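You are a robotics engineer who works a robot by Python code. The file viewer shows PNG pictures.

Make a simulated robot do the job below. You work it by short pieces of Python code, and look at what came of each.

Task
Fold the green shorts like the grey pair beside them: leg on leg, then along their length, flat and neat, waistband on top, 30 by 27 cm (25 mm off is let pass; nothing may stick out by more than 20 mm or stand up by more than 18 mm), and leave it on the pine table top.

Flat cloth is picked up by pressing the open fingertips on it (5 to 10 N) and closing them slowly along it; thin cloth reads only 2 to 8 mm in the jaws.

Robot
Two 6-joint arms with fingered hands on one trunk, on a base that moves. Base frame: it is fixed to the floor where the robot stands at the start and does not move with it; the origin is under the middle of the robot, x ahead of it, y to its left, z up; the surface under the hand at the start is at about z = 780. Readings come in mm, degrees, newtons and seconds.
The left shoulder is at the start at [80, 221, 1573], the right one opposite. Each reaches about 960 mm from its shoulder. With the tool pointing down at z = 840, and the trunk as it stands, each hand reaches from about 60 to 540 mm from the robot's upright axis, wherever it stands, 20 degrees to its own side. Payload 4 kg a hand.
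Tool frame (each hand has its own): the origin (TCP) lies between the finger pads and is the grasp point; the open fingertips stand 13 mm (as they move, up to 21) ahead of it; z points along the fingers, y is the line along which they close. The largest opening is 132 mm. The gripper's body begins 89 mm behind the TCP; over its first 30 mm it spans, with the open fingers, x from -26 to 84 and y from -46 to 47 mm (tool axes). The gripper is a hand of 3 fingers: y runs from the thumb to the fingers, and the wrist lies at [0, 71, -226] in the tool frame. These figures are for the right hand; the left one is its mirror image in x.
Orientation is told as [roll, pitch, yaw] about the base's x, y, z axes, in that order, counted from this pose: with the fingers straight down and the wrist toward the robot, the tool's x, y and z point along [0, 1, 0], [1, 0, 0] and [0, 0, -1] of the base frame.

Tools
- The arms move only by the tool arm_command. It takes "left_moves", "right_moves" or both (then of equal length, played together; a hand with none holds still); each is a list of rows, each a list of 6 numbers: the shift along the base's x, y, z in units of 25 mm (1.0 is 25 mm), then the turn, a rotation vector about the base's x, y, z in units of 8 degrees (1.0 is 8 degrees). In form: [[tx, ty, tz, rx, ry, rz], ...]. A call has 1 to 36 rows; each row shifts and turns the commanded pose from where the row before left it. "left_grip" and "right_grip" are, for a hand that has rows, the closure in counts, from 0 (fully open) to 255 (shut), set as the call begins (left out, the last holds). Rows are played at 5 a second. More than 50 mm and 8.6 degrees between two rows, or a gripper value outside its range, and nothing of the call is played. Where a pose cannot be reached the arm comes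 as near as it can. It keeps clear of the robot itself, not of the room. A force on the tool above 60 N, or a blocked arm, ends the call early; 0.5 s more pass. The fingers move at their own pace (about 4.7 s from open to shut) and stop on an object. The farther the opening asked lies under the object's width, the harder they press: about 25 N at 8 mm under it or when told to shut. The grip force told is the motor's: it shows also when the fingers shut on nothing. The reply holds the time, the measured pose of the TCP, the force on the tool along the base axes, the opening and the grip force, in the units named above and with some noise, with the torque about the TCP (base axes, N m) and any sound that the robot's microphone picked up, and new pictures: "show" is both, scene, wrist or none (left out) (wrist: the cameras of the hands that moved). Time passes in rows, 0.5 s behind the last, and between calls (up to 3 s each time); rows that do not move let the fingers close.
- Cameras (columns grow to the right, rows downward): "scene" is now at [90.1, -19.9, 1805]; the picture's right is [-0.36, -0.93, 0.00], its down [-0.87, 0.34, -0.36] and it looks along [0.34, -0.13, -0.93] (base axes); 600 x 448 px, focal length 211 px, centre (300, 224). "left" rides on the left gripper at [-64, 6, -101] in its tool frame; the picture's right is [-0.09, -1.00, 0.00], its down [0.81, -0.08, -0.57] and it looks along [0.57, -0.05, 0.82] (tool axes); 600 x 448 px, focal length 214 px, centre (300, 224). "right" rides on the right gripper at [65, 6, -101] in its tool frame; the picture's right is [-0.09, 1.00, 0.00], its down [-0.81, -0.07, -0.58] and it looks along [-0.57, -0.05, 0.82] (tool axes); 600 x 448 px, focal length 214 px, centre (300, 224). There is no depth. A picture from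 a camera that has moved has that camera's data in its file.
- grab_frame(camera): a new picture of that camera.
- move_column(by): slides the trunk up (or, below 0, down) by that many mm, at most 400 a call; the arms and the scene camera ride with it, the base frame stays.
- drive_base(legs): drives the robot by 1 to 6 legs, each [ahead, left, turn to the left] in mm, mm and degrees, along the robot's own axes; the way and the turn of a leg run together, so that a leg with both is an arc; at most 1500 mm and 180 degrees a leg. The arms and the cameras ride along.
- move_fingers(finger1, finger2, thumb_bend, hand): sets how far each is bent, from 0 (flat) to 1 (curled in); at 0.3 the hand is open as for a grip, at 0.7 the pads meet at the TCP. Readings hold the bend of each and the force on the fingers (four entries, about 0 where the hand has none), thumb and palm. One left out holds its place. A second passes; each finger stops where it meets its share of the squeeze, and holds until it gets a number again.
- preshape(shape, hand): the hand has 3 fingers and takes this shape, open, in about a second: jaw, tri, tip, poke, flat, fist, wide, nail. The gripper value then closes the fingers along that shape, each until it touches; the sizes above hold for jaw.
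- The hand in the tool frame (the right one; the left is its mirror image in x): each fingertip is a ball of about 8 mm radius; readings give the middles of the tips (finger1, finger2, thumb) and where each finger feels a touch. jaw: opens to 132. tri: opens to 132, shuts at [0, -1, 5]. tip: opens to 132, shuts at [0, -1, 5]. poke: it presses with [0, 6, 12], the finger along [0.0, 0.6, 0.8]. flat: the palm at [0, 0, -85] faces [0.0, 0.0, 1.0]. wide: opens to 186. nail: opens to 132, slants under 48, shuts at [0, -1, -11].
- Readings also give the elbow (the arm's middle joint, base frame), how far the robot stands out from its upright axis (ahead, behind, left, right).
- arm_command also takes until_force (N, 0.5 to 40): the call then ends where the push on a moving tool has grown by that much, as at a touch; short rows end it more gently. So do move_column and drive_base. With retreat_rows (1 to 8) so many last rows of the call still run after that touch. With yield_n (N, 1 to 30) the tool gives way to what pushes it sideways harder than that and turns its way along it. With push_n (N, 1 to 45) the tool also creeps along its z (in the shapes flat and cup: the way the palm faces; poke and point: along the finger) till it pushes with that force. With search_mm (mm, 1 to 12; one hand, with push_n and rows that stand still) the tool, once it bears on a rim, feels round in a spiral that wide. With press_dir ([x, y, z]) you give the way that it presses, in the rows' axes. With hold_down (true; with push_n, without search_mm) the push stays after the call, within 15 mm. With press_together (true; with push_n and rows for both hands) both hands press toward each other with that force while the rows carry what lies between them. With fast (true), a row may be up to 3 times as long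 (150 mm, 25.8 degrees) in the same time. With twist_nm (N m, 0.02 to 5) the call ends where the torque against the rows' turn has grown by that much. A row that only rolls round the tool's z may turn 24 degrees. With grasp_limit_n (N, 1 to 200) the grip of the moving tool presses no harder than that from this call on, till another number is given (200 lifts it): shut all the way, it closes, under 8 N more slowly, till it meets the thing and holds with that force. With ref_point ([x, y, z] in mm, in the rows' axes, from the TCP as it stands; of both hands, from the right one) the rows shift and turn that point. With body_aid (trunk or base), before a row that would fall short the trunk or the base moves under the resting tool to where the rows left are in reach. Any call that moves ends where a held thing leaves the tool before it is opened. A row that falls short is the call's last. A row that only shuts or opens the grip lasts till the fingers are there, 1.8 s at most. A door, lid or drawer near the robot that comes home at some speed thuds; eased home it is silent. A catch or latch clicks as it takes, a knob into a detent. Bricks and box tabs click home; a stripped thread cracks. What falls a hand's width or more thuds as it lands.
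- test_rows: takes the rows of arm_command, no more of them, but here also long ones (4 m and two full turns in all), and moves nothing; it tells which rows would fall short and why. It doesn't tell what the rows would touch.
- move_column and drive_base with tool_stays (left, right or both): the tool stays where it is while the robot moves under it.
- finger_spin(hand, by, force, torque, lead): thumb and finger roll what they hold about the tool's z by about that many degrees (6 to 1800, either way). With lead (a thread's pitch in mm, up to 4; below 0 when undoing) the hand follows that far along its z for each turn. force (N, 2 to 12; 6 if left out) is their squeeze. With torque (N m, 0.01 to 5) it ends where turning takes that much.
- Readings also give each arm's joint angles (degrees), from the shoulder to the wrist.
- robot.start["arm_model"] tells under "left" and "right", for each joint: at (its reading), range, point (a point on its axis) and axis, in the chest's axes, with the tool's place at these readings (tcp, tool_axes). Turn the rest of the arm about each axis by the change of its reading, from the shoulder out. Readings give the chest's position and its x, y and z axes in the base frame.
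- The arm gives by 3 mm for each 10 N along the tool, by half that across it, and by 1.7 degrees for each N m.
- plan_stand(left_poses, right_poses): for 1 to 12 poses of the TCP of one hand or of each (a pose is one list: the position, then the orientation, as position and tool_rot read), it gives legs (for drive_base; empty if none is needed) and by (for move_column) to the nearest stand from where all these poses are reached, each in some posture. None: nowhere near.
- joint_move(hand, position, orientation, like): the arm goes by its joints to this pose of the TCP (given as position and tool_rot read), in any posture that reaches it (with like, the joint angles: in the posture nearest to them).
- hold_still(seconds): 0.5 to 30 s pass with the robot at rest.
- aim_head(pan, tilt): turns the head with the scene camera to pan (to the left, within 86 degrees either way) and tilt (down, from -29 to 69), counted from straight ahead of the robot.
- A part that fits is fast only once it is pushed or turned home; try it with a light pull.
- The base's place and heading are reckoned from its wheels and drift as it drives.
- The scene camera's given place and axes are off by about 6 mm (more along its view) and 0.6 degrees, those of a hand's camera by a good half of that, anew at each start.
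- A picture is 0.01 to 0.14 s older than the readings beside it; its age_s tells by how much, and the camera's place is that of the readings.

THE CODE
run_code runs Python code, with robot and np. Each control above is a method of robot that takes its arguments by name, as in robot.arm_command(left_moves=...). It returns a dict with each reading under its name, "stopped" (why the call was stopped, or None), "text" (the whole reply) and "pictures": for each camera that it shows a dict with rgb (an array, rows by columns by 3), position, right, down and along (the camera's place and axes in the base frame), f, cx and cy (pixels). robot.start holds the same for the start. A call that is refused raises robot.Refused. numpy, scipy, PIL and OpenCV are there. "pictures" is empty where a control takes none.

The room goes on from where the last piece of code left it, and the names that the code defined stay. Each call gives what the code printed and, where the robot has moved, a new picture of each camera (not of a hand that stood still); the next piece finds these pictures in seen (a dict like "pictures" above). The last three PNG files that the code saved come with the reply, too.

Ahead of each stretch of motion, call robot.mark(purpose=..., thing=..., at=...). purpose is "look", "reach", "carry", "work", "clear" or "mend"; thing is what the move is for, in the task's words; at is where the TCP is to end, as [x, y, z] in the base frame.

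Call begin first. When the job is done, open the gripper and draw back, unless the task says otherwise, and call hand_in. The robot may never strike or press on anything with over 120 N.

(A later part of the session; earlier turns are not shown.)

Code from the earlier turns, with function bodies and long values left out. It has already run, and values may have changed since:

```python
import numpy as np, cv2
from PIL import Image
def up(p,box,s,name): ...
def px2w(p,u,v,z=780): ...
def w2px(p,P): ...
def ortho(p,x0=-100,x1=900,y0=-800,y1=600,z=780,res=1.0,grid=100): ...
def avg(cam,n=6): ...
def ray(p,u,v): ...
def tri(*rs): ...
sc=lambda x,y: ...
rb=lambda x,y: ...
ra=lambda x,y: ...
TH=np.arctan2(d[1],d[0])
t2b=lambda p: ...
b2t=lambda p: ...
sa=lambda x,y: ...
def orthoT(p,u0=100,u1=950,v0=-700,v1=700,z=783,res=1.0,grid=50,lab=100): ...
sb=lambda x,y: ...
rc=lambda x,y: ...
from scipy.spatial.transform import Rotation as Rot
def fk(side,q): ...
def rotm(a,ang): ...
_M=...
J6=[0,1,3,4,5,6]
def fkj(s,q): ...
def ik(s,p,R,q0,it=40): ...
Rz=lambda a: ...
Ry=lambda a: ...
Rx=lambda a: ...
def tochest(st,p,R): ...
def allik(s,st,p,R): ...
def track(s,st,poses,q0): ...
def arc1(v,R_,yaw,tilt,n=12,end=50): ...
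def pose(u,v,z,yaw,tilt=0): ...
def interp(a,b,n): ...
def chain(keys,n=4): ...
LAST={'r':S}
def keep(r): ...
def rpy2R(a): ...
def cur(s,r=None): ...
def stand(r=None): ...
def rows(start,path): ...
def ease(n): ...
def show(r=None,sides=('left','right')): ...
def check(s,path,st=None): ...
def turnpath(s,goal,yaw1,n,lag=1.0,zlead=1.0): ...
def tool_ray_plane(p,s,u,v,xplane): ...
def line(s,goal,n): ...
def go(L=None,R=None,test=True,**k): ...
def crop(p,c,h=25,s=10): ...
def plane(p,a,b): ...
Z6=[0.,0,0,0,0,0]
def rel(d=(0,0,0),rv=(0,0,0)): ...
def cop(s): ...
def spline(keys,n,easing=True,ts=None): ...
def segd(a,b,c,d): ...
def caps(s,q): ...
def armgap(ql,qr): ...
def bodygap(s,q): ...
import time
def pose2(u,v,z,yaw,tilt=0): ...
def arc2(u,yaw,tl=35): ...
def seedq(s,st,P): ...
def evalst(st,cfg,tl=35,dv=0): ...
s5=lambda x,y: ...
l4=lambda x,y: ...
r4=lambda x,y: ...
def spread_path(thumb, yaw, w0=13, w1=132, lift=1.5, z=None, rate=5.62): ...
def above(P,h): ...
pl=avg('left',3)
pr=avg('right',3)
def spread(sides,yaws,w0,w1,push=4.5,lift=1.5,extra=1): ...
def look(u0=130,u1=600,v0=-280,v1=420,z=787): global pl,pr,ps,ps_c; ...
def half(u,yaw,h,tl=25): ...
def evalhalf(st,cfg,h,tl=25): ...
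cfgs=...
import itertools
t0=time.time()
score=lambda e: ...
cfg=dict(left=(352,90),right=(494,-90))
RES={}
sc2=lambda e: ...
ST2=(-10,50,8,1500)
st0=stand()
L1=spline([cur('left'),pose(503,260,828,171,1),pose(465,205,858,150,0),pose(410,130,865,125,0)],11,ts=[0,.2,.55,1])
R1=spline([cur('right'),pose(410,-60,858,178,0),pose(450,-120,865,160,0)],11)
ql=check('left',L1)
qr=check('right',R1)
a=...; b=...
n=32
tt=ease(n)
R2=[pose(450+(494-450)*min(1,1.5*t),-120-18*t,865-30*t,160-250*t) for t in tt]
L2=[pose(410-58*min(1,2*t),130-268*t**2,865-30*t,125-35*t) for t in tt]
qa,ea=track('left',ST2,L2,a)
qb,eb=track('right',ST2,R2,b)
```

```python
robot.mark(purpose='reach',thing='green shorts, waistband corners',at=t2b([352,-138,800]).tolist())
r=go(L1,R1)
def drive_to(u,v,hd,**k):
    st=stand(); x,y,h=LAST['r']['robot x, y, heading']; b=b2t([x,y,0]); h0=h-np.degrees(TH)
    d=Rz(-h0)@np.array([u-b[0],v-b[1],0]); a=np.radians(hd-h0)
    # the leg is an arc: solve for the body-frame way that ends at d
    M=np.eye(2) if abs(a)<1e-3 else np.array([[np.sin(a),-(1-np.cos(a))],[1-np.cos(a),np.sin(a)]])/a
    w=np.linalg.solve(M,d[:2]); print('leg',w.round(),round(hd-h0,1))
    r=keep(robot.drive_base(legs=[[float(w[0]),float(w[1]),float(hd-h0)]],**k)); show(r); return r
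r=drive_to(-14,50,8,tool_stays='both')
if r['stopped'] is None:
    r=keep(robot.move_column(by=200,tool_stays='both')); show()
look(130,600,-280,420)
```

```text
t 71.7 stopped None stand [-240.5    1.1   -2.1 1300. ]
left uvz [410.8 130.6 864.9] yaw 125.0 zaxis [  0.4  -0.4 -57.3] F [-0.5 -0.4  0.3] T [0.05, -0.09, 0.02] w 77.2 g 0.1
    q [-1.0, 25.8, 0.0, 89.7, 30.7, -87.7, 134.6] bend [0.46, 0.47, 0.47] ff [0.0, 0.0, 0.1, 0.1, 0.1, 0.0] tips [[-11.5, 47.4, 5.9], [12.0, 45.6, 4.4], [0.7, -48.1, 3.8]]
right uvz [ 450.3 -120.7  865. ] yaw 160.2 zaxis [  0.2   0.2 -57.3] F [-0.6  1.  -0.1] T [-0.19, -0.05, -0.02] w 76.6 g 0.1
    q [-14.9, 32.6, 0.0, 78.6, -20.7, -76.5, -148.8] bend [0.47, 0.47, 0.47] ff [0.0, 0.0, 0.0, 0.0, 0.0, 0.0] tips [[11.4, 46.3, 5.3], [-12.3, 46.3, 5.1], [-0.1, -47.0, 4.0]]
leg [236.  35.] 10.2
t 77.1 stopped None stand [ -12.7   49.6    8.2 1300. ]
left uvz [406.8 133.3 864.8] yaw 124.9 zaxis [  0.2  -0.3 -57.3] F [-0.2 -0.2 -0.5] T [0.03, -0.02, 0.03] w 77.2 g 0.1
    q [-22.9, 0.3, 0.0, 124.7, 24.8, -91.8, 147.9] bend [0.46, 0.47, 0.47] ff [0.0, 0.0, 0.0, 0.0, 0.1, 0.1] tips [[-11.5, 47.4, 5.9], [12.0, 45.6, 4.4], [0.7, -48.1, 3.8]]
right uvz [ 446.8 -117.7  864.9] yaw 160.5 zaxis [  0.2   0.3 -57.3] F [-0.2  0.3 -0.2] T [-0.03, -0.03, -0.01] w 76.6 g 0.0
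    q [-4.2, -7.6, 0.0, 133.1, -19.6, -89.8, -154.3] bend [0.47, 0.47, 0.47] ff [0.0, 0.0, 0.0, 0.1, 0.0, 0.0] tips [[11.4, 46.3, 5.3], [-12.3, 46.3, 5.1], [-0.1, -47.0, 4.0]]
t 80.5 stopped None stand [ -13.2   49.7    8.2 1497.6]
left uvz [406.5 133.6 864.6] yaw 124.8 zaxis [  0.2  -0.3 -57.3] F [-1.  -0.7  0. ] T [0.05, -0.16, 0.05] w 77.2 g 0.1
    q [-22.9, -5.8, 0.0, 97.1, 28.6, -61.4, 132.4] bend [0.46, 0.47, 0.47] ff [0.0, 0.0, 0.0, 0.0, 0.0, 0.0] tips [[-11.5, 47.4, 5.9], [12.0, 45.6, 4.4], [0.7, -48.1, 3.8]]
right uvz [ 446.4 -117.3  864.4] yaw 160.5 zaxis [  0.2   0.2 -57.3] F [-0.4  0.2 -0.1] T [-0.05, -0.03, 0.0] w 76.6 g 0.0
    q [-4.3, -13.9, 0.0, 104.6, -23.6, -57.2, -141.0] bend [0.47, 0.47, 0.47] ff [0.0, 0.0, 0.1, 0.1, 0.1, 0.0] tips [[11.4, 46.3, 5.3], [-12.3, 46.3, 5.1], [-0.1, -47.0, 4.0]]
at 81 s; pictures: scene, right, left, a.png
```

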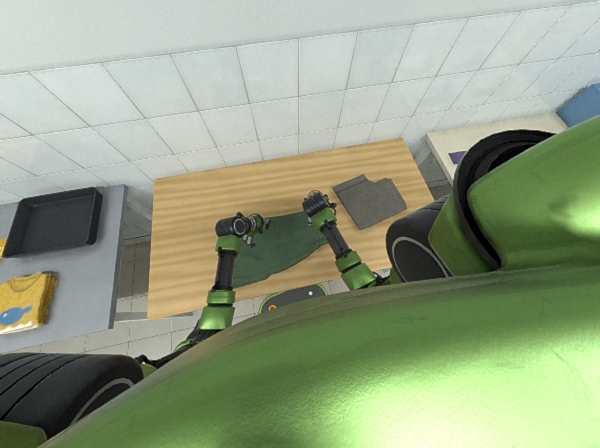

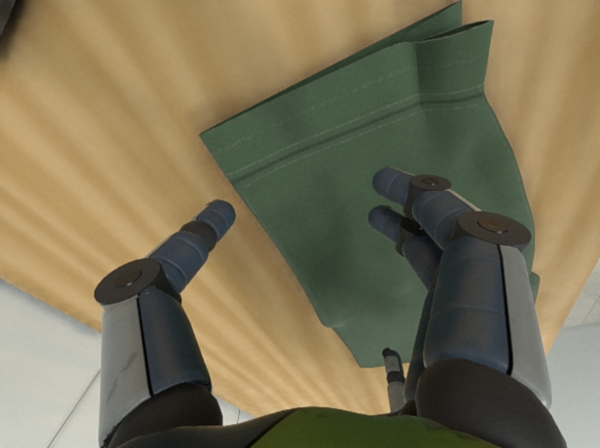

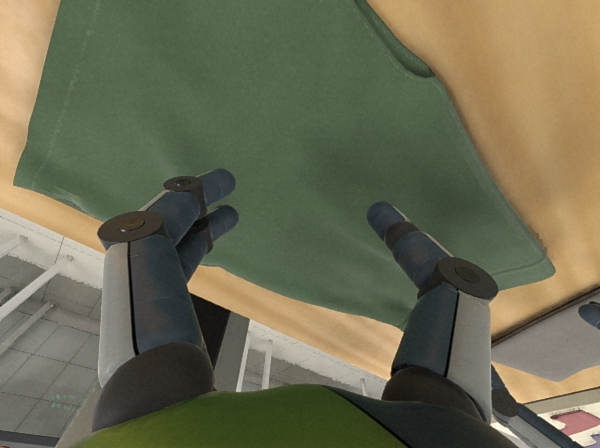

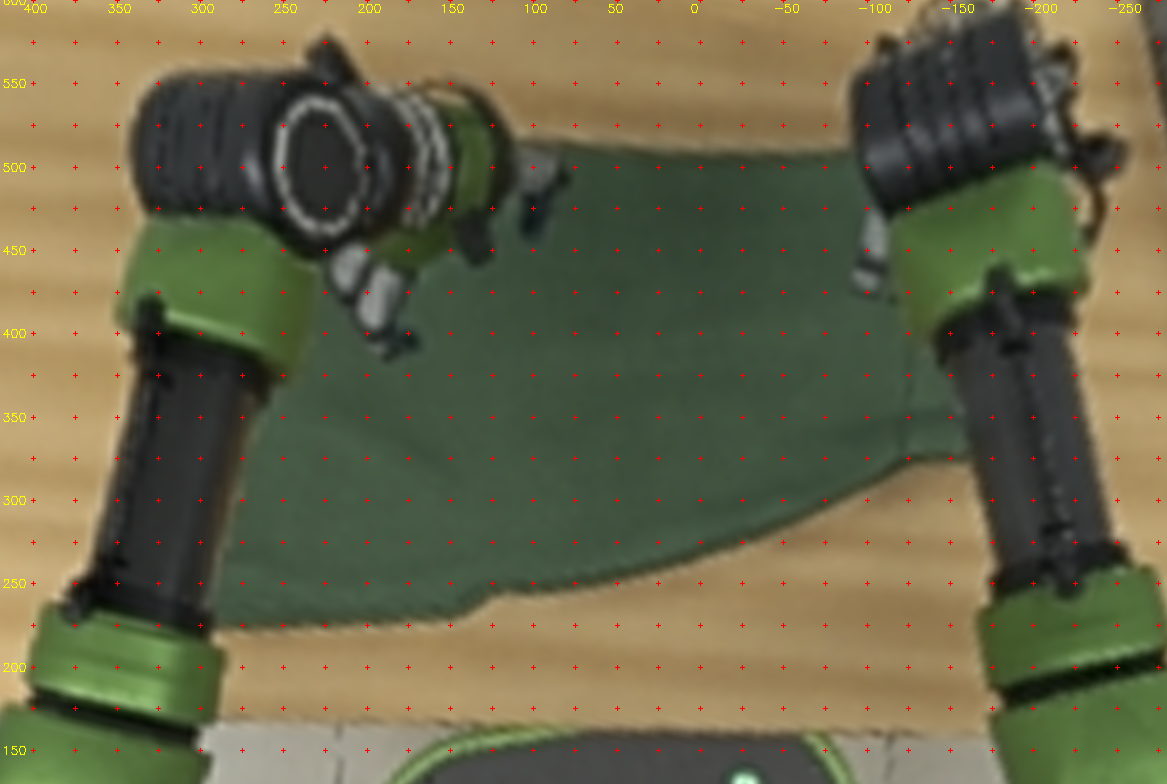

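```python
up(pr,(330,0,530,140),7,'b.png')
a=orthoT(pl,190,560,20,340,z=786,res=0.45,grid=25,lab=50); b=orthoT(pr,190,560,-220,100,z=786,res=0.45,grid=25,lab=50)
Image.fromarray(np.hstack([a,b])).save('a.png')
print(b2t(pr['position']).round())
for z in (783,790,800,810): print(z,'bottom corner',b2t(px2w(pr,461,1,z)).round(),'top corner',b2t(px2w(pr,493,20,z)).round(),'crease',b2t(px2w(pr,415,42,z)).round(),'fold',b2t(px2w(pr,199,134,z)).round())
```

```text
[ 419. -177.  965.]
783 bottom corner [ 317. -168.  783.] top corner [ 300. -150.  783.] crease [ 345. -160.  783.] fold [ 510. -174.  783.]
790 bottom corner [ 321. -168.  790.] top corner [ 304. -151.  790.] crease [ 348. -160.  790.] fold [ 507. -174.  790.]
800 bottom corner [ 327. -169.  800.] top corner [ 311. -153.  800.] crease [ 352. -161.  800.] fold [ 502. -174.  800.]
810 bottom corner [ 333. -169.  810.] top corner [ 317. -154.  810.] crease [ 356. -162.  810.] fold [ 497. -174.  810.]
at 81 s; pictures: b.png, a.png
```

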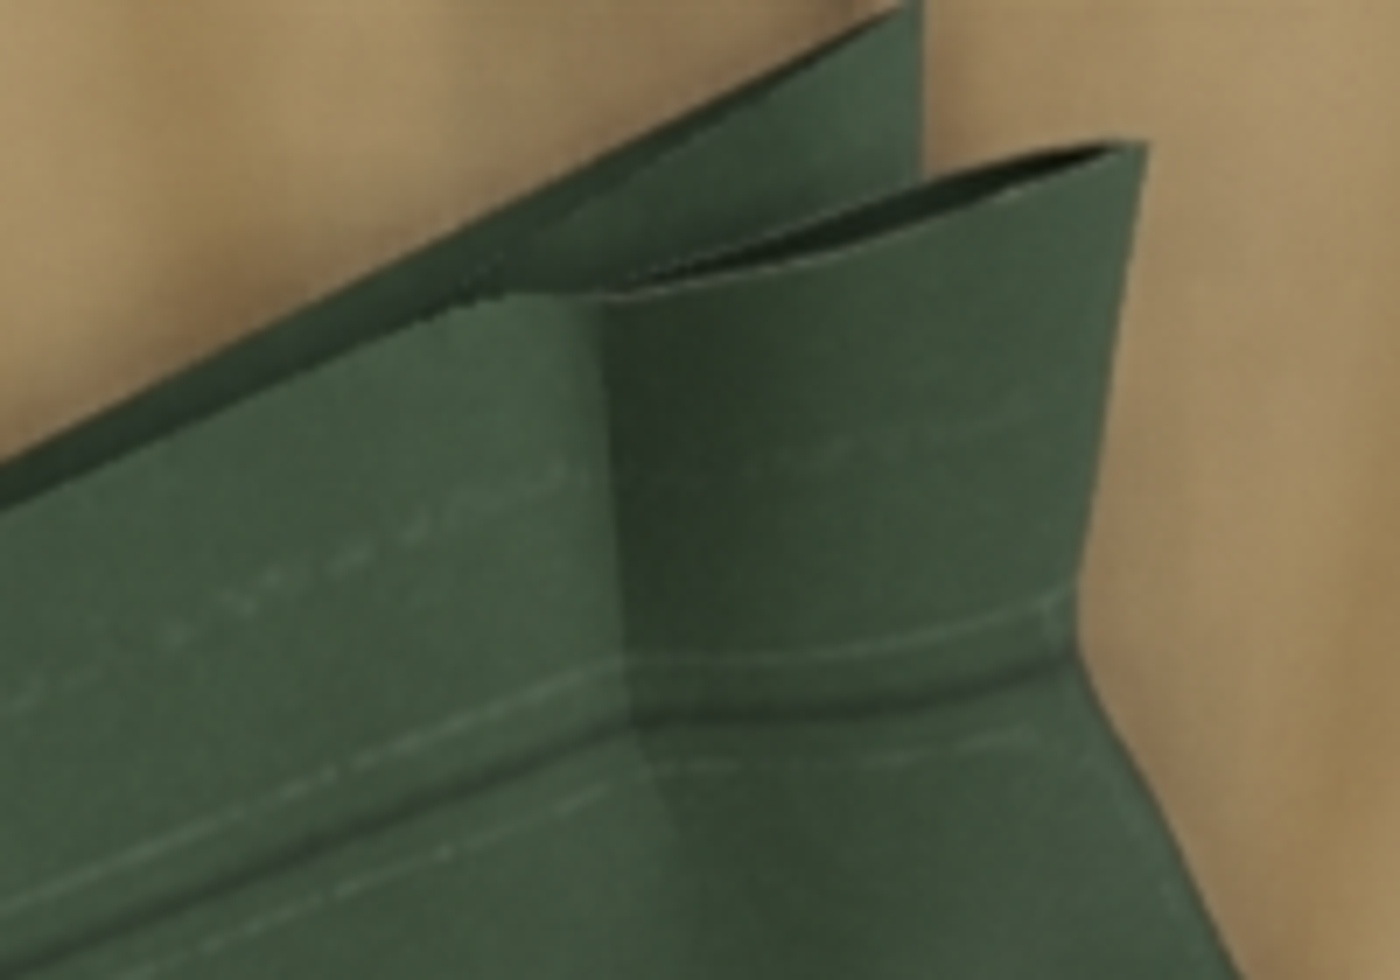

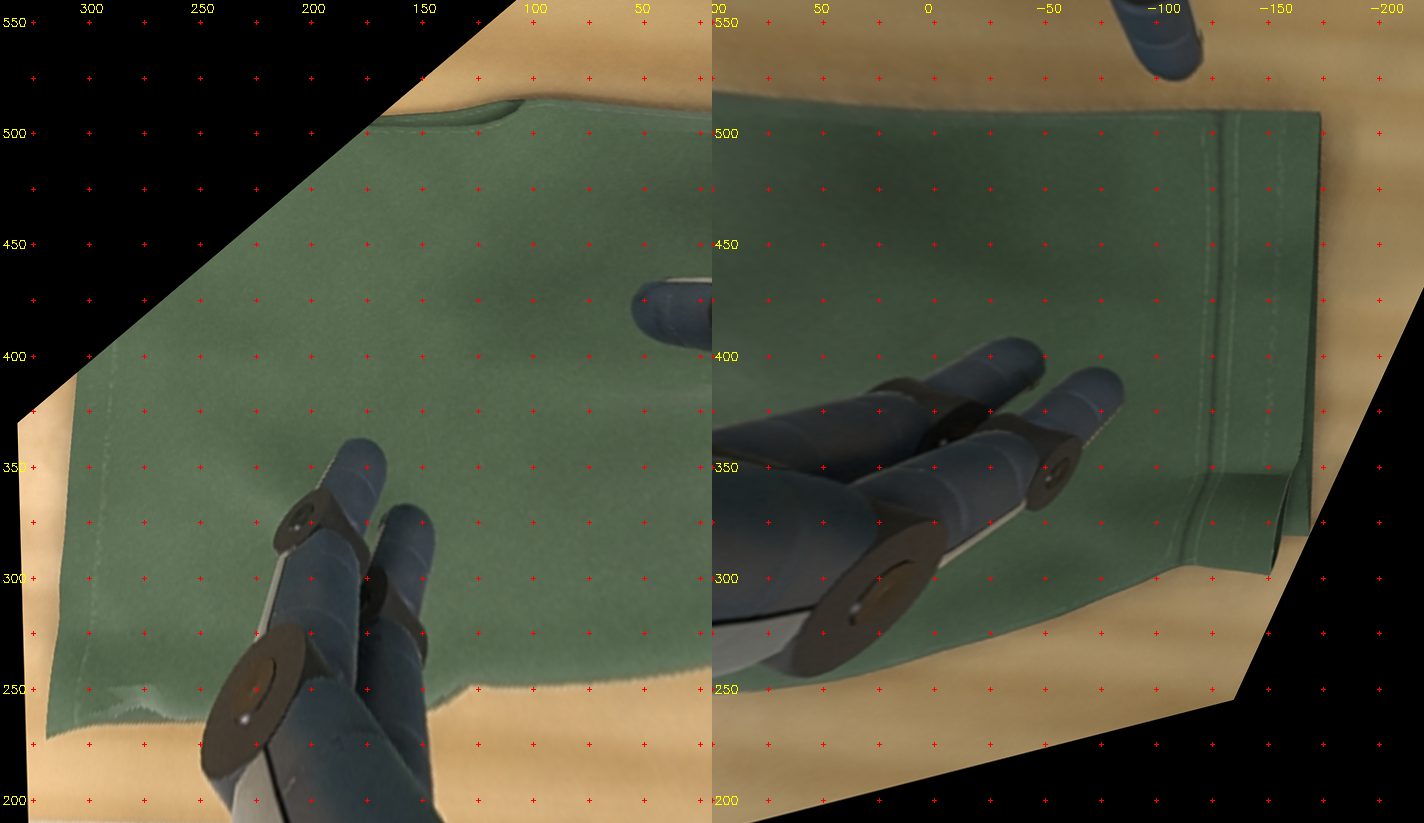

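```python
n=34; tt=ease(n); pR,_=cur('right'); pL,_=cur('left')
def sm(x): x=np.clip(x,0,1); return 3*x*x-2*x**3
R2=[]
for t in tt:
    y=160.5-251.5*t; tl=17*np.exp(-((y+8)/52)**2)*sm((1-t)*8)
    R2.append(pose(pR[0]+(489-pR[0])*sm(t),pR[1]+(-109-pR[1])*t,864-26*sm((t-.65)/.35),y,tl))
L2=[pose(pL[0]+(333-pL[0])*sm(1.6*t),pL[1]+(-108-pL[1])*t**1.8,864-26*t**2,124.8-35.8*t) for t in tt]
qa=check('left',L2); qb=check('right',R2); print(min(armgap(x,y) for x,y in zip(qa,qb)))
r=go(L2,R2,left_grip=135,right_grip=135)
look()
```

```text
left err 0.0 at [] min [-54.4  -8.7  74.5  28.8 -64.5 124.2] max [-22.6   9.8  98.7  32.5 -58.1 131.6] step 1.7
right err 25.0 at [14 15 16 17 18 19 20] min [ -10.   -12.8   81.3  -40.  -115.  -135.7] max [ 11.3   4.6 103.3  40.  -59.8  85.9] step 9.5
22.715415706644137
right hand would fall short: row 15, 16, 17, 18, 19, 20, 21, 22 (row 15: joint 5 at its end (1 is at the shoulder); short by 1.0 mm and 4.0 degrees; another posture of the arm reaches the last pose; with body_aid the robot looks for a place from which the rows are in reach)
left fingertips at the last pose, as now bent (base frame): [[312.0, -161.0, 832.0], [289.0, -154.0, 833.0], [271.0, -247.0, 834.0]]
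right fingertips at the last pose, as now bent (base frame): [[432.0, -297.0, 834.0], [409.0, -289.0, 834.0], [450.0, -205.0, 835.0]]
Traceback (most recent call last):
  File "code48", line 10, in <module>
    r=go(L2,R2,left_grip=135,right_grip=135)
  File "code12", line 12, in go
    if 'every row is in reach' not in t: print(t); raise RuntimeError('short')
                                                   ^^^^^^^^^^^^^^^^^^^^^^^^^^^
RuntimeError: short
at 81 s; pictures: scene
```

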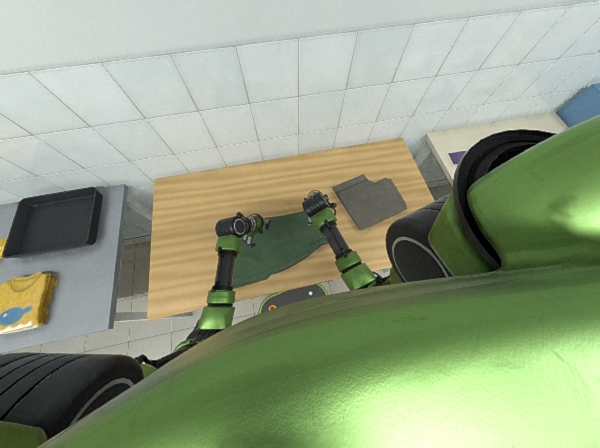

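```python
R2=[]
for t in tt:
    y=160.5-251.5*t; tl=23*np.exp(-((y-8)/62)**2)*sm((1-t)*5)*sm(t*5)
    R2.append(pose(pR[0]+(489-pR[0])*sm(t)**1.5,pR[1]+(-109-pR[1])*t,864-8*sm(t*2)-18*sm((t-.65)/.35),y,tl))
qa=check('left',L2); qb=check('right',R2); print(min(armgap(x,y) for x,y in zip(qa,qb)), np.abs(np.array(rows(cur('right'),R2))[:,3:]).max(), np.linalg.norm(np.array(rows(cur('right'),R2))[:,3:],axis=1).max()*8)
```

```text
left err 0.0 at [] min [-54.4  -8.7  74.5  28.8 -64.5 124.2] max [-22.6   9.8  98.7  32.5 -58.1 131.6] step 1.7
right err 0.0 at [] min [ -10.6  -12.8   80.5  -40.6 -110.1 -135.7] max [ 11.3   5.3 103.3  40.  -59.8  85.9] step 9.0
25.11480910620493 1.1153745276279452 9.646783669093585
at 81 s; pictures: none, as the robot has not moved
```

```python
def fR(t):
    y=160.5-251.5*t; tl=21*np.exp(-((y-8)/62)**2)*sm((1-t)*5)*sm(t*5)
    return pose(pR[0]+(489-pR[0])*sm(t)**1.5,pR[1]+(-109-pR[1])*t,864-8*sm(t*2)-18*sm((t-.65)/.35),y,tl)
td=np.linspace(0,1,400); Rs=[fR(t)[1] for t in td]; s_=np.r_[0,np.cumsum([Rot.from_matrix(b@a.T).magnitude() for a,b in zip(Rs,Rs[1:])])]
w=np.r_[.35,.7,np.ones(32),.7,.35]; tt=np.interp(np.cumsum(w)/w.sum()*s_[-1],s_,td)
R2=[fR(t) for t in tt]
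L2=[pose(pL[0]+(333-pL[0])*sm(1.6*t),pL[1]+(-108-pL[1])*sm(t)**1.4,864-26*t**2,124.8-35.8*t) for t in tt]
qa=check('left',L2); qb=check('right',R2); print(min(armgap(x,y) for x,y in zip(qa,qb)),np.linalg.norm(np.array(rows(cur('right'),R2))[:,3:],axis=1).max()*8)
r=go(L2,R2,left_grip=135,right_grip=135)
look()
```

```text
left err 0.0 at [] min [-54.4  -8.   74.5  28.7 -64.6 124.2] max [-22.5   9.8  98.3  32.5 -57.6 131.8] step 1.8
right err 0.0 at [] min [ -10.6  -13.    80.4  -40.5 -111.4 -137.4] max [ 11.2   5.5 103.5  40.  -59.   85.9] step 8.3
2.8011503954970323 7.523368916519262
t 89.1 stopped None stand [ -12.4   48.8    8.2 1497.6]
left uvz [ 332.9 -107.8  838.2] yaw 89.1 zaxis [  0.    0.1 -57.3] F [-0.3  0.   0.6] T [-0.01, -0.03, 0.01] w 61.6 g 0.1
    q [-54.8, 9.4, 0.0, 75.3, 31.8, -58.0, 125.1] bend [0.51, 0.51, 0.51] ff [0.0, 0.0, 0.0, 0.1, 0.1, 0.0] tips [[-12.2, 38.0, 5.4], [11.7, 39.0, 5.1], [-0.4, -39.6, 4.9]]
right uvz [ 489.8 -108.4  838.5] yaw -90.9 zaxis [ -0.3   0.1 -57.3] F [-0.8  0.1  0.2] T [-0.08, -0.12, -0.02] w 62.0 g 0.1
    q [11.3, 2.5, 0.0, 83.9, 40.1, -88.8, 86.0] bend [0.51, 0.51, 0.51] ff [0.0, 0.0, 0.0, 0.0, 0.1, 0.0] tips [[11.6, 39.0, 4.5], [-12.0, 40.0, 4.8], [-0.6, -40.1, 3.5]]
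at 89 s; pictures: scene, right, left, a.png
```

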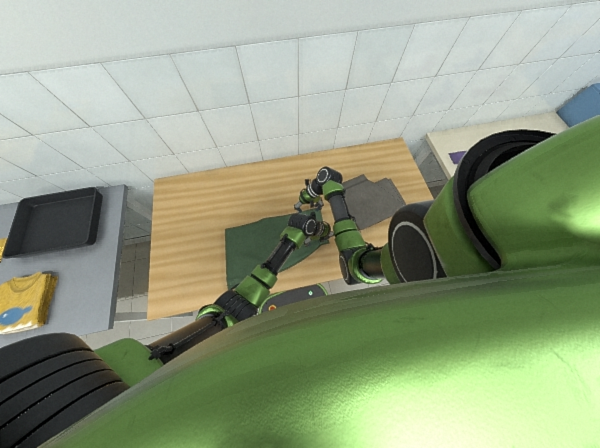

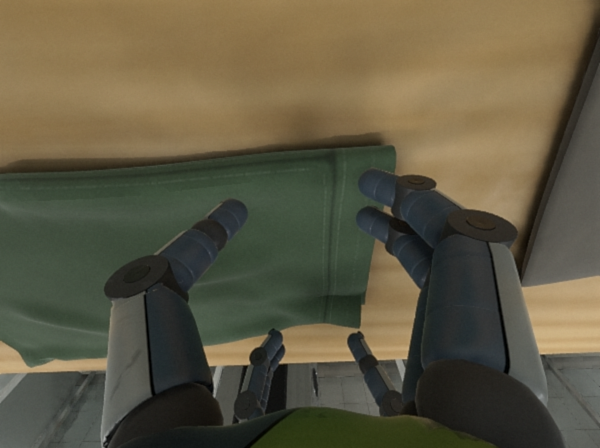

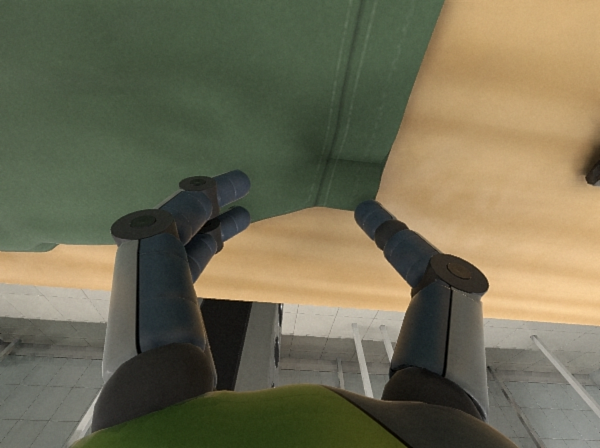

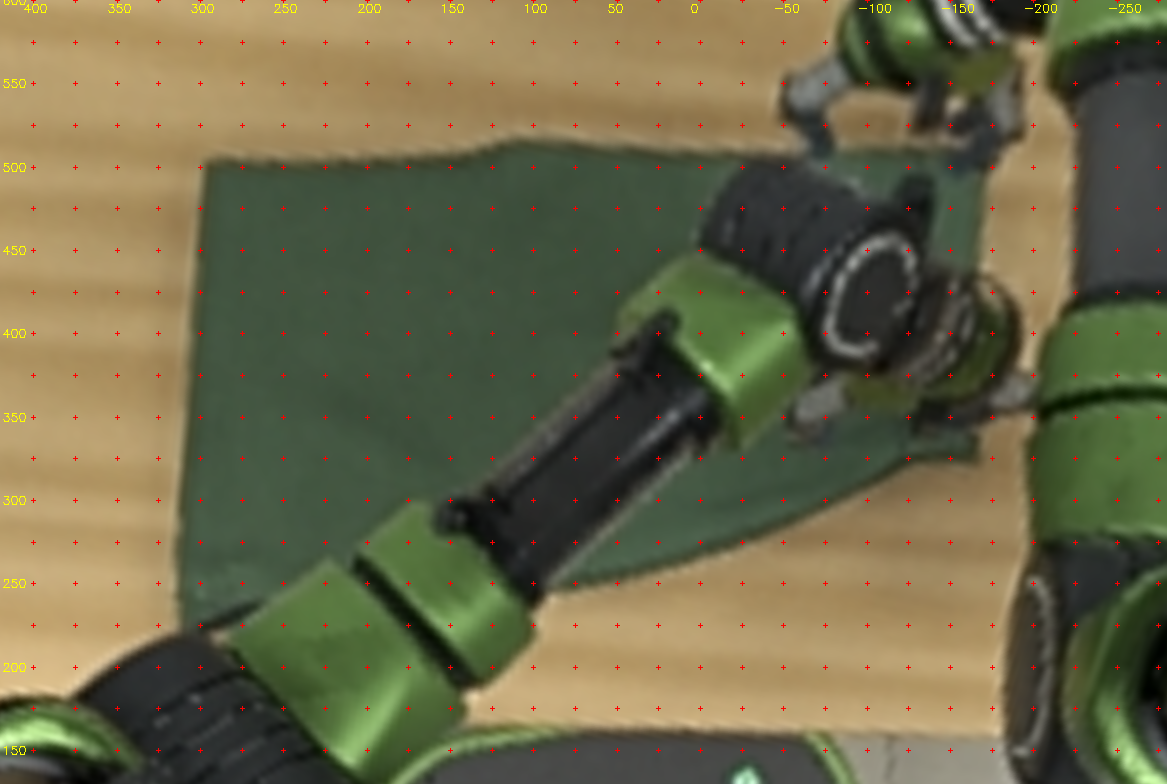

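```python
prA,plA=pr,pl
P,e=tri(ray(pr,360,327),ray(pl,315,206)); 
P,e=tri(ray(pr,325,323),ray(pl,315,206)); print('band seam at side',b2t(P).round(),e)
robot.mark(purpose='mend',thing='green shorts: pat down the bent waist corner',at=t2b([332,-108,799]).tolist())
r=go(line('left',pose2(332,-108,801.5,89,-1.0),5))
r=keep(robot.arm_command(left_moves=[Z6]*6,push_n=7)); show(r,['left'])
pr_p=avg('right',2); pl_p=avg('left',2)
r=go(line('left',pose2(340,-105,828,89,0),4))
pl=avg('left',3); pr=avg('right',3)
Image.fromarray(np.vstack([np.hstack([crop(p,(340,310),45,5) for p in (prA,pr_p,pr)]),np.hstack([crop(p,(350,190),45,5) for p in (plA,pl_p,pl)])])).save('a.png')
```

```text
band seam at side [ 321. -119.  806.] [0.0, 0.0]
t 90.7 stopped None stand [ -12.5   48.8    8.2 1497.6]
left uvz [ 332.  -107.5  801.6] yaw 88.6 zaxis [  0.1   0.6 -57.3] F [-0.1 -1.   0.9] T [0.09, -0.04, 0.02] w 61.8 g 0.2
    q [-55.0, 11.2, 0.0, 66.7, 33.8, -52.7, 120.6] bend [0.51, 0.51, 0.51] ff [0.0, 0.0, 0.0, 0.1, 0.0, 0.0] tips [[-12.2, 38.0, 5.4], [11.7, 39.0, 5.1], [-0.4, -39.6, 4.9]]
t 92.2 stopped None stand [ -13.1   49.1    8.2 1497.7]
left uvz [ 332.5 -108.1  799.3] yaw 88.6 zaxis [  0.1   0.3 -57.3] F [-1.7 -0.4  7.3] T [-0.12, -0.03, 0.01] w 61.8 g 0.1
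    q [-54.9, 11.4, 0.0, 65.9, 34.5, -52.1, 119.8] bend [0.51, 0.51, 0.52] ff [0.1, 0.0, 0.1, 0.0, 0.0, 0.1] tips [[-12.6, 38.2, 5.1], [11.7, 39.0, 5.1], [-0.4, -39.6, 4.9]]
t 93.4 stopped None stand [ -12.3   48.8    8.2 1497.6]
left uvz [ 339.8 -104.   824.5] yaw 89.1 zaxis [  0.1   0.7 -57.3] F [-0.6 -0.4 -0.2] T [0.02, -0.11, 0.02] w 62.3 g 0.1
    q [-54.1, 10.5, 0.0, 71.7, 32.2, -56.5, 123.1] bend [0.51, 0.51, 0.51] ff [0.0, 0.0, 0.0, 0.0, 0.0, 0.0] tips [[-11.9, 39.2, 5.8], [11.7, 39.0, 5.1], [-0.4, -39.6, 4.9]]
at 93 s; pictures: scene, left, a.png
```

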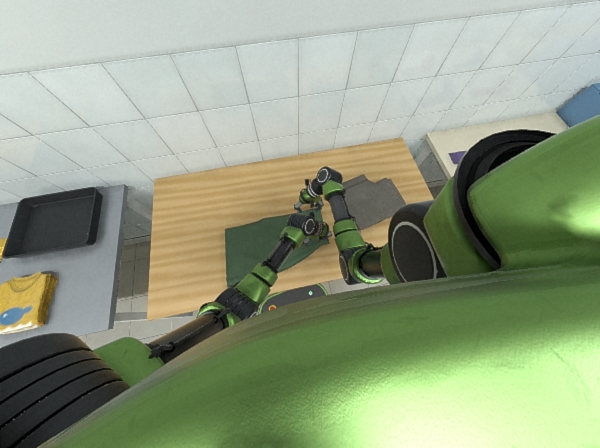

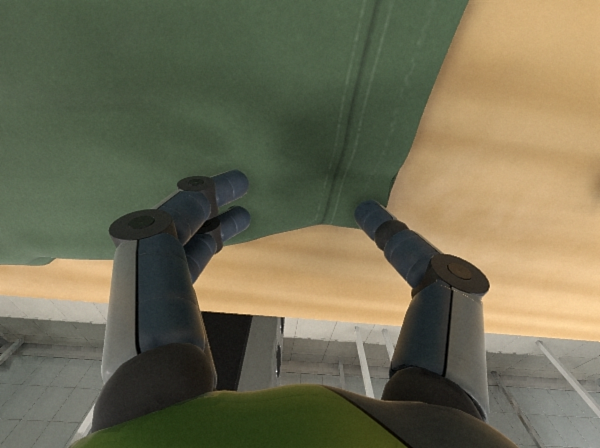

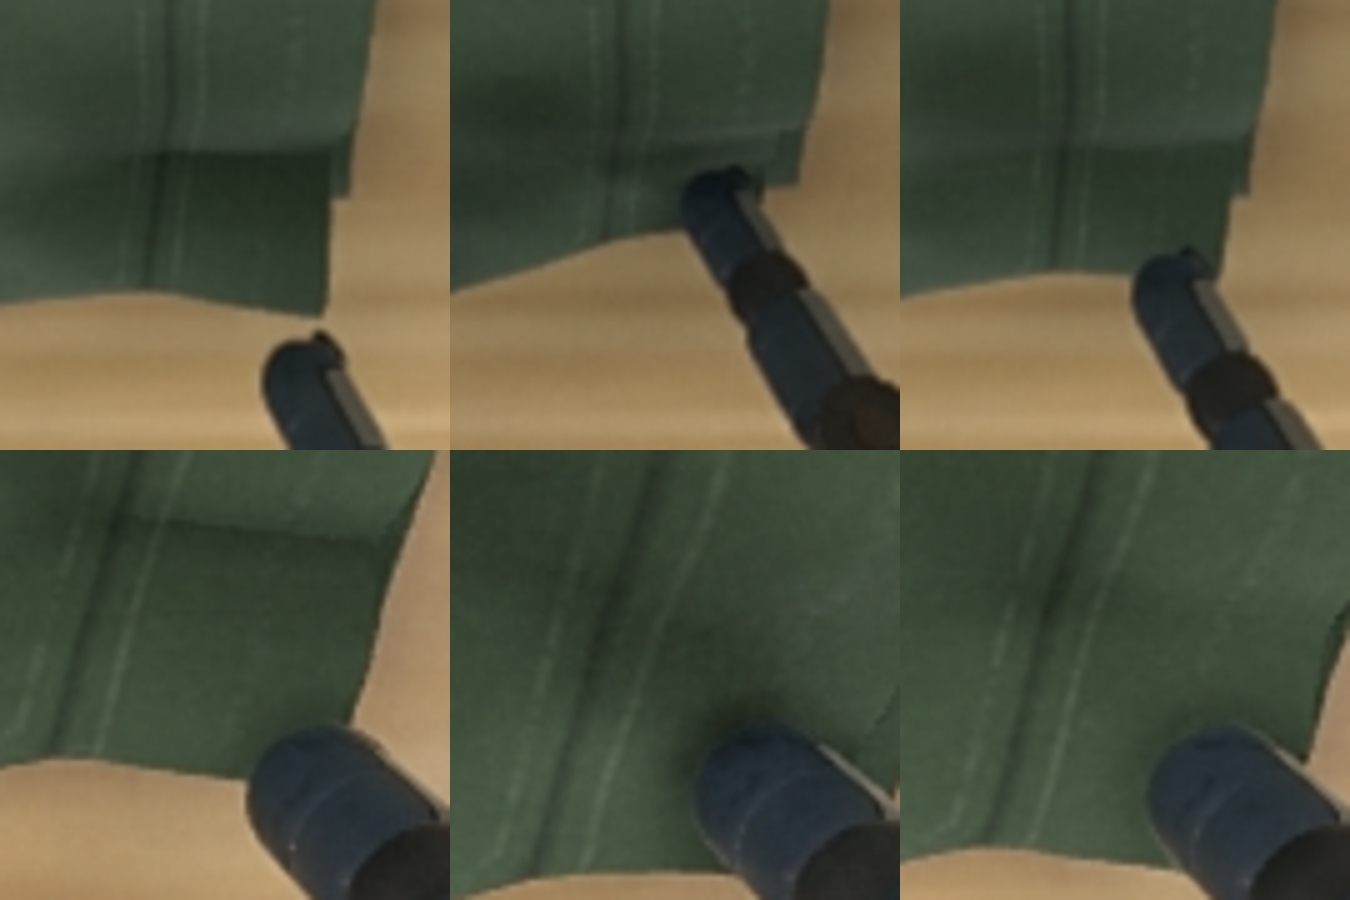

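```python
robot.mark(purpose='reach',thing='green shorts, waist end',at=t2b([341,-103,799]).tolist())
r=go(line('left',pose2(341,-103,804,89,0.2),4),line('right',pose2(486,-108,804,-91,0.7),4))
T0={s:np.array(r[s+'_torque']) for s in ('left','right')}
r=keep(robot.arm_command(left_moves=[Z6]*6,right_moves=[Z6]*6,push_n=8)); show(); cop('left'); cop('right')
```

```text
t 94.6 stopped None stand [ -12.4   48.8    8.2 1497.6]
left uvz [ 341.3 -103.4  804.6] yaw 89.1 zaxis [ -0.4  -0.4 -57.3] F [-0.6 -1.1  0.3] T [0.13, -0.11, 0.03] w 62.5 g 0.1
    q [-53.3, 11.4, 0.0, 66.8, 35.5, -53.4, 119.1] bend [0.51, 0.51, 0.51] ff [0.0, 0.0, 0.1, 0.0, 0.0, 0.0] tips [[-11.9, 39.2, 5.8], [11.7, 39.0, 5.1], [-0.4, -39.6, 4.9]]
right uvz [ 485.6 -108.3  804.3] yaw -90.9 zaxis [ -0.   -0.4 -57.3] F [-0.4 -0.1  0. ] T [-0.02, -0.06, -0.01] w 62.0 g 0.0
    q [11.0, 2.9, 0.0, 77.7, 39.8, -83.9, 82.4] bend [0.51, 0.51, 0.51] ff [0.0, 0.0, 0.0, 0.1, 0.0, 0.0] tips [[11.6, 39.0, 4.5], [-12.0, 40.0, 4.8], [-0.6, -40.1, 3.5]]
t 96.5 stopped None stand [ -14.1   49.4    8.2 1497.7]
left uvz [ 341.2 -103.8  798.9] yaw 89.1 zaxis [ -0.3  -0.7 -57.3] F [-1.2  0.2  7.3] T [-0.08, 0.04, -0.01] w 62.5 g 0.1
    q [-53.2, 11.9, 0.0, 65.0, 36.5, -52.4, 117.7] bend [0.51, 0.51, 0.51] ff [0.0, 0.1, 0.0, 0.0, 0.0, 0.1] tips [[-11.2, 40.2, 5.6], [11.7, 39.0, 5.1], [-0.4, -39.6, 4.9]]
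right uvz [ 485.8 -108.1  798.8] yaw -91.0 zaxis [  0.1  -0.9 -57.3] F [-1.6 -0.1  6.8] T [-0.18, 0.02, -0.03] w 62.0 g 0.0
    q [10.8, 3.3, 0.0, 76.2, 39.4, -82.8, 82.0] bend [0.51, 0.51, 0.51] ff [0.0, 0.1, 0.0, 0.1, 0.1, 0.0] tips [[11.6, 39.0, 4.5], [-12.0, 40.0, 4.8], [-0.6, -40.1, 3.5]]
left centre of pressure u,v -11 -34
right centre of pressure u,v -4 -26
at 97 s; pictures: scene, right, left
```

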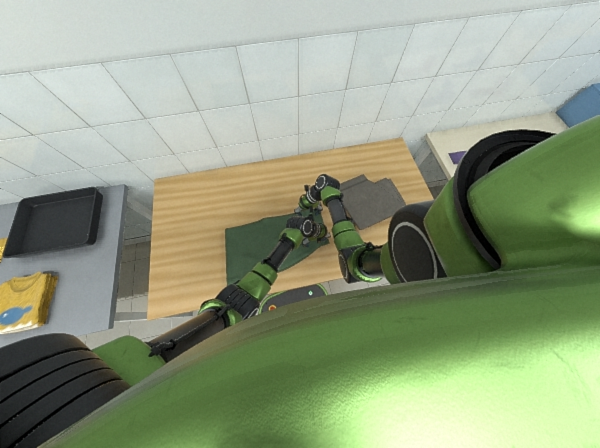

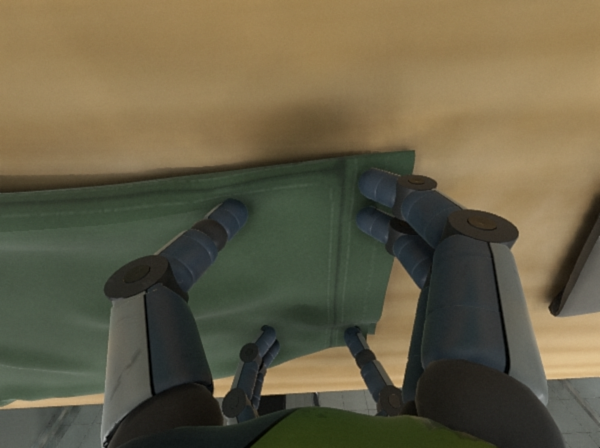

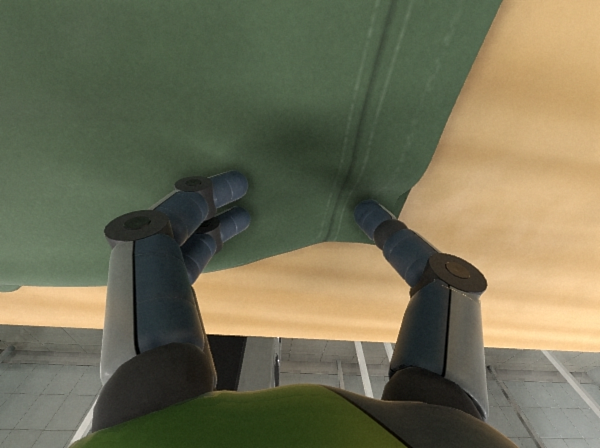

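```python
robot.mark(purpose='work',thing='green shorts: pinch up the waist end',at=t2b([341,-75,799]).tolist())
r=keep(robot.arm_command(left_moves=[rel(rv=(-.55,0,0))]*2+[Z6]*2,right_moves=[rel(rv=(-.45,0,0))]*2+[Z6]*2,push_n=8.5)); show(); cop('left'); cop('right')
```

```text
t 98.0 stopped None stand [ -14.7   49.4    8.2 1497.7]
left uvz [ 341.1 -103.4  799. ] yaw 89.1 zaxis [ -0.   -1.1 -57.3] F [-1.6  0.2  8.2] T [0.26, -0.14, 0.06] w 62.0 g 0.0
    q [-53.0, 11.5, 0.0, 65.4, 36.9, -52.0, 117.2] bend [0.51, 0.51, 0.5] ff [0.0, 0.0, 0.1, 0.1, 0.0, 0.1] tips [[-11.8, 38.7, 5.5], [12.2, 39.0, 6.6], [-0.4, -39.6, 4.9]]
right uvz [ 485.9 -107.3  798.7] yaw -91.0 zaxis [  0.5  -1.5 -57.3] F [-2.8 -1.   9.2] T [-0.09, -0.05, -0.01] w 62.0 g 0.1
    q [10.3, 3.0, 0.0, 76.6, 38.9, -82.2, 82.3] bend [0.51, 0.51, 0.52] ff [0.0, 0.0, 0.1, 0.0, 0.0, 0.0] tips [[11.6, 39.0, 4.5], [-11.5, 39.0, 5.7], [-0.2, -39.8, 5.2]]
left centre of pressure u,v -1 16
right centre of pressure u,v 1 -8
at 98 s; pictures: scene
```

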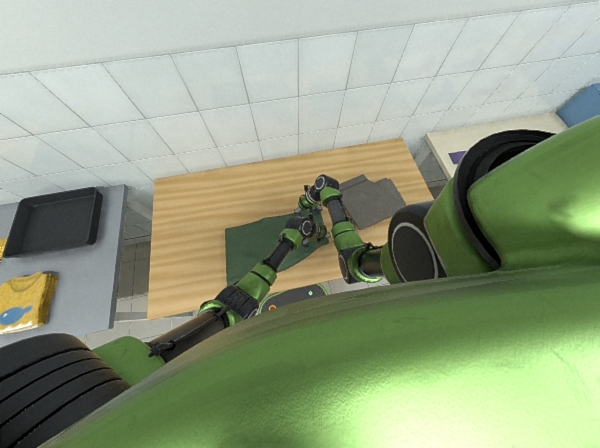

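```python
d=2.8*np.array([.017,1,0])
r=keep(robot.arm_command(left_moves=[rel(d)]*10+[Z6]*3,right_moves=[rel(d)]*10+[Z6]*3,left_grip=255,right_grip=255,push_n=8.5,grasp_limit_n=15)); show()
pl=avg('left',3); pr=avg('right',3)
Image.fromarray(np.hstack([crop(pl,(300,220),120,3),crop(pr,(300,240),120,3)])).save('a.png')
```

```text
t 101.2 stopped None stand [ -14.5   50.     8.2 1497.7]
left uvz [342.5 -74.5 798.5] yaw 89.1 zaxis [ -0.   -1.7 -57.3] F [ 0.7  3.1 10.9] T [0.14, -0.09, 0.02] w 18.3 g 0.0
    q [-50.0, 8.0, 0.0, 69.7, 38.2, -54.2, 114.5] bend [0.7, 0.71, 0.58] ff [0.0, 0.1, 0.1, 0.0, 0.0, 0.0] tips [[-12.0, 7.8, 4.9], [11.7, 6.5, 5.9], [-0.1, -27.3, 4.1]]
right uvz [486.7 -79.  799.1] yaw -91.0 zaxis [  0.5  -1.9 -57.3] F [-0.8 -2.   8.5] T [-0.2, 0.03, -0.01] w 10.3 g 14.7
    q [6.0, 3.1, 0.0, 76.7, 38.8, -79.6, 85.7] bend [0.64, 0.63, 0.71] ff [0.0, 0.0, 0.1, 0.0, 0.0, 0.0] tips [[11.3, 18.2, 4.9], [-12.3, 19.7, 5.5], [0.4, -3.8, 2.6]]
at 102 s; pictures: scene, right, left, a.png
```

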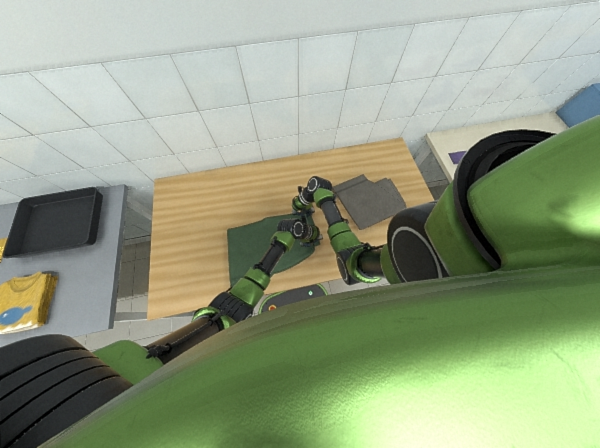

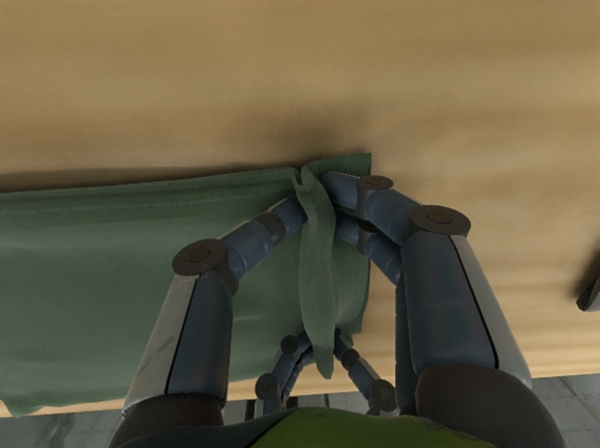

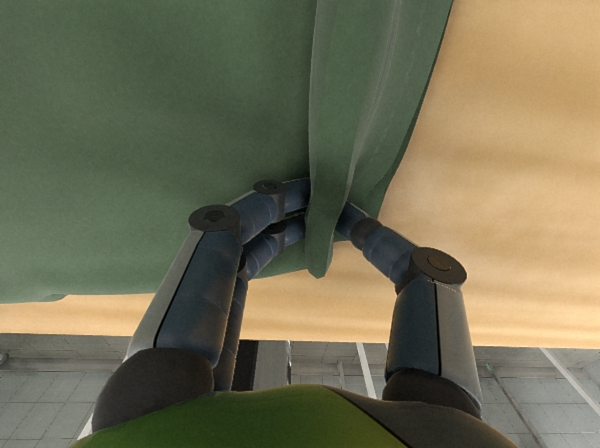

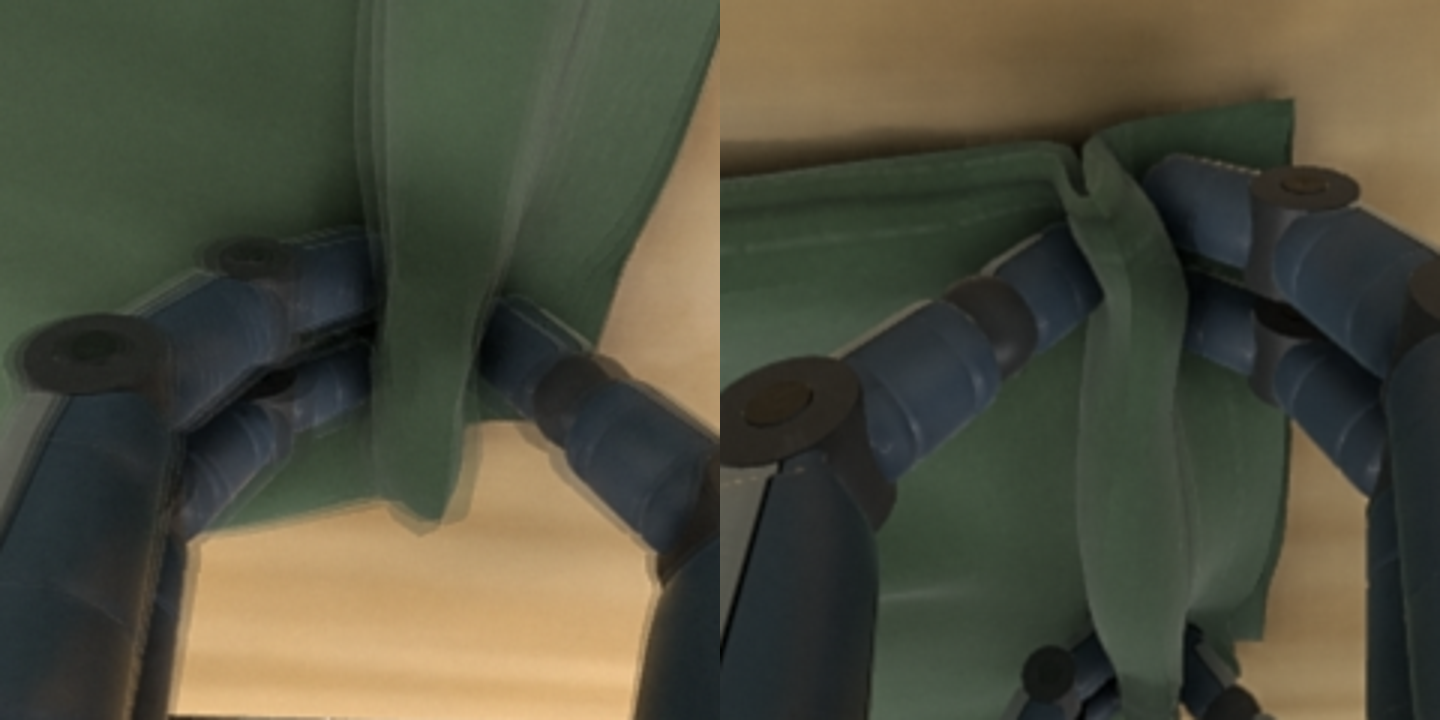

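```python
r=keep(robot.hold_still(seconds=0.5)); show()
look()
Image.fromarray(np.hstack([crop(pl,(300,220),120,3),crop(pr,(300,240),120,3)])).save('b.png')
```

```text
t 102.9 stopped None stand [ -14.1   49.4    8.2 1497.7]
left uvz [342.3 -75.3 797.2] yaw 89.1 zaxis [ -0.   -1.7 -57.3] F [1.  0.2 7.3] T [0.05, -0.05, 0.02] w 11.9 g 15.4
    q [-50.0, 8.1, 0.0, 69.4, 38.4, -54.0, 114.3] bend [0.73, 0.73, 0.6] ff [0.1, 0.1, 0.0, 0.0, 0.0, 0.1] tips [[-11.8, -0.6, 4.6], [11.8, -0.4, 4.0], [0.2, -22.1, 1.8]]
right uvz [486.8 -79.4 799.1] yaw -91.0 zaxis [  0.5  -1.9 -57.3] F [-0.8 -1.6  8.6] T [-0.19, 0.08, 0.0] w 10.1 g 15.4
    q [6.0, 3.0, 0.0, 76.8, 38.8, -79.6, 85.8] bend [0.64, 0.63, 0.71] ff [0.1, 0.1, 0.1, 0.0, 0.1, 0.1] tips [[11.3, 18.2, 4.9], [-12.3, 19.7, 5.5], [0.4, -3.8, 2.6]]
at 104 s; pictures: scene, a.png, b.png
```

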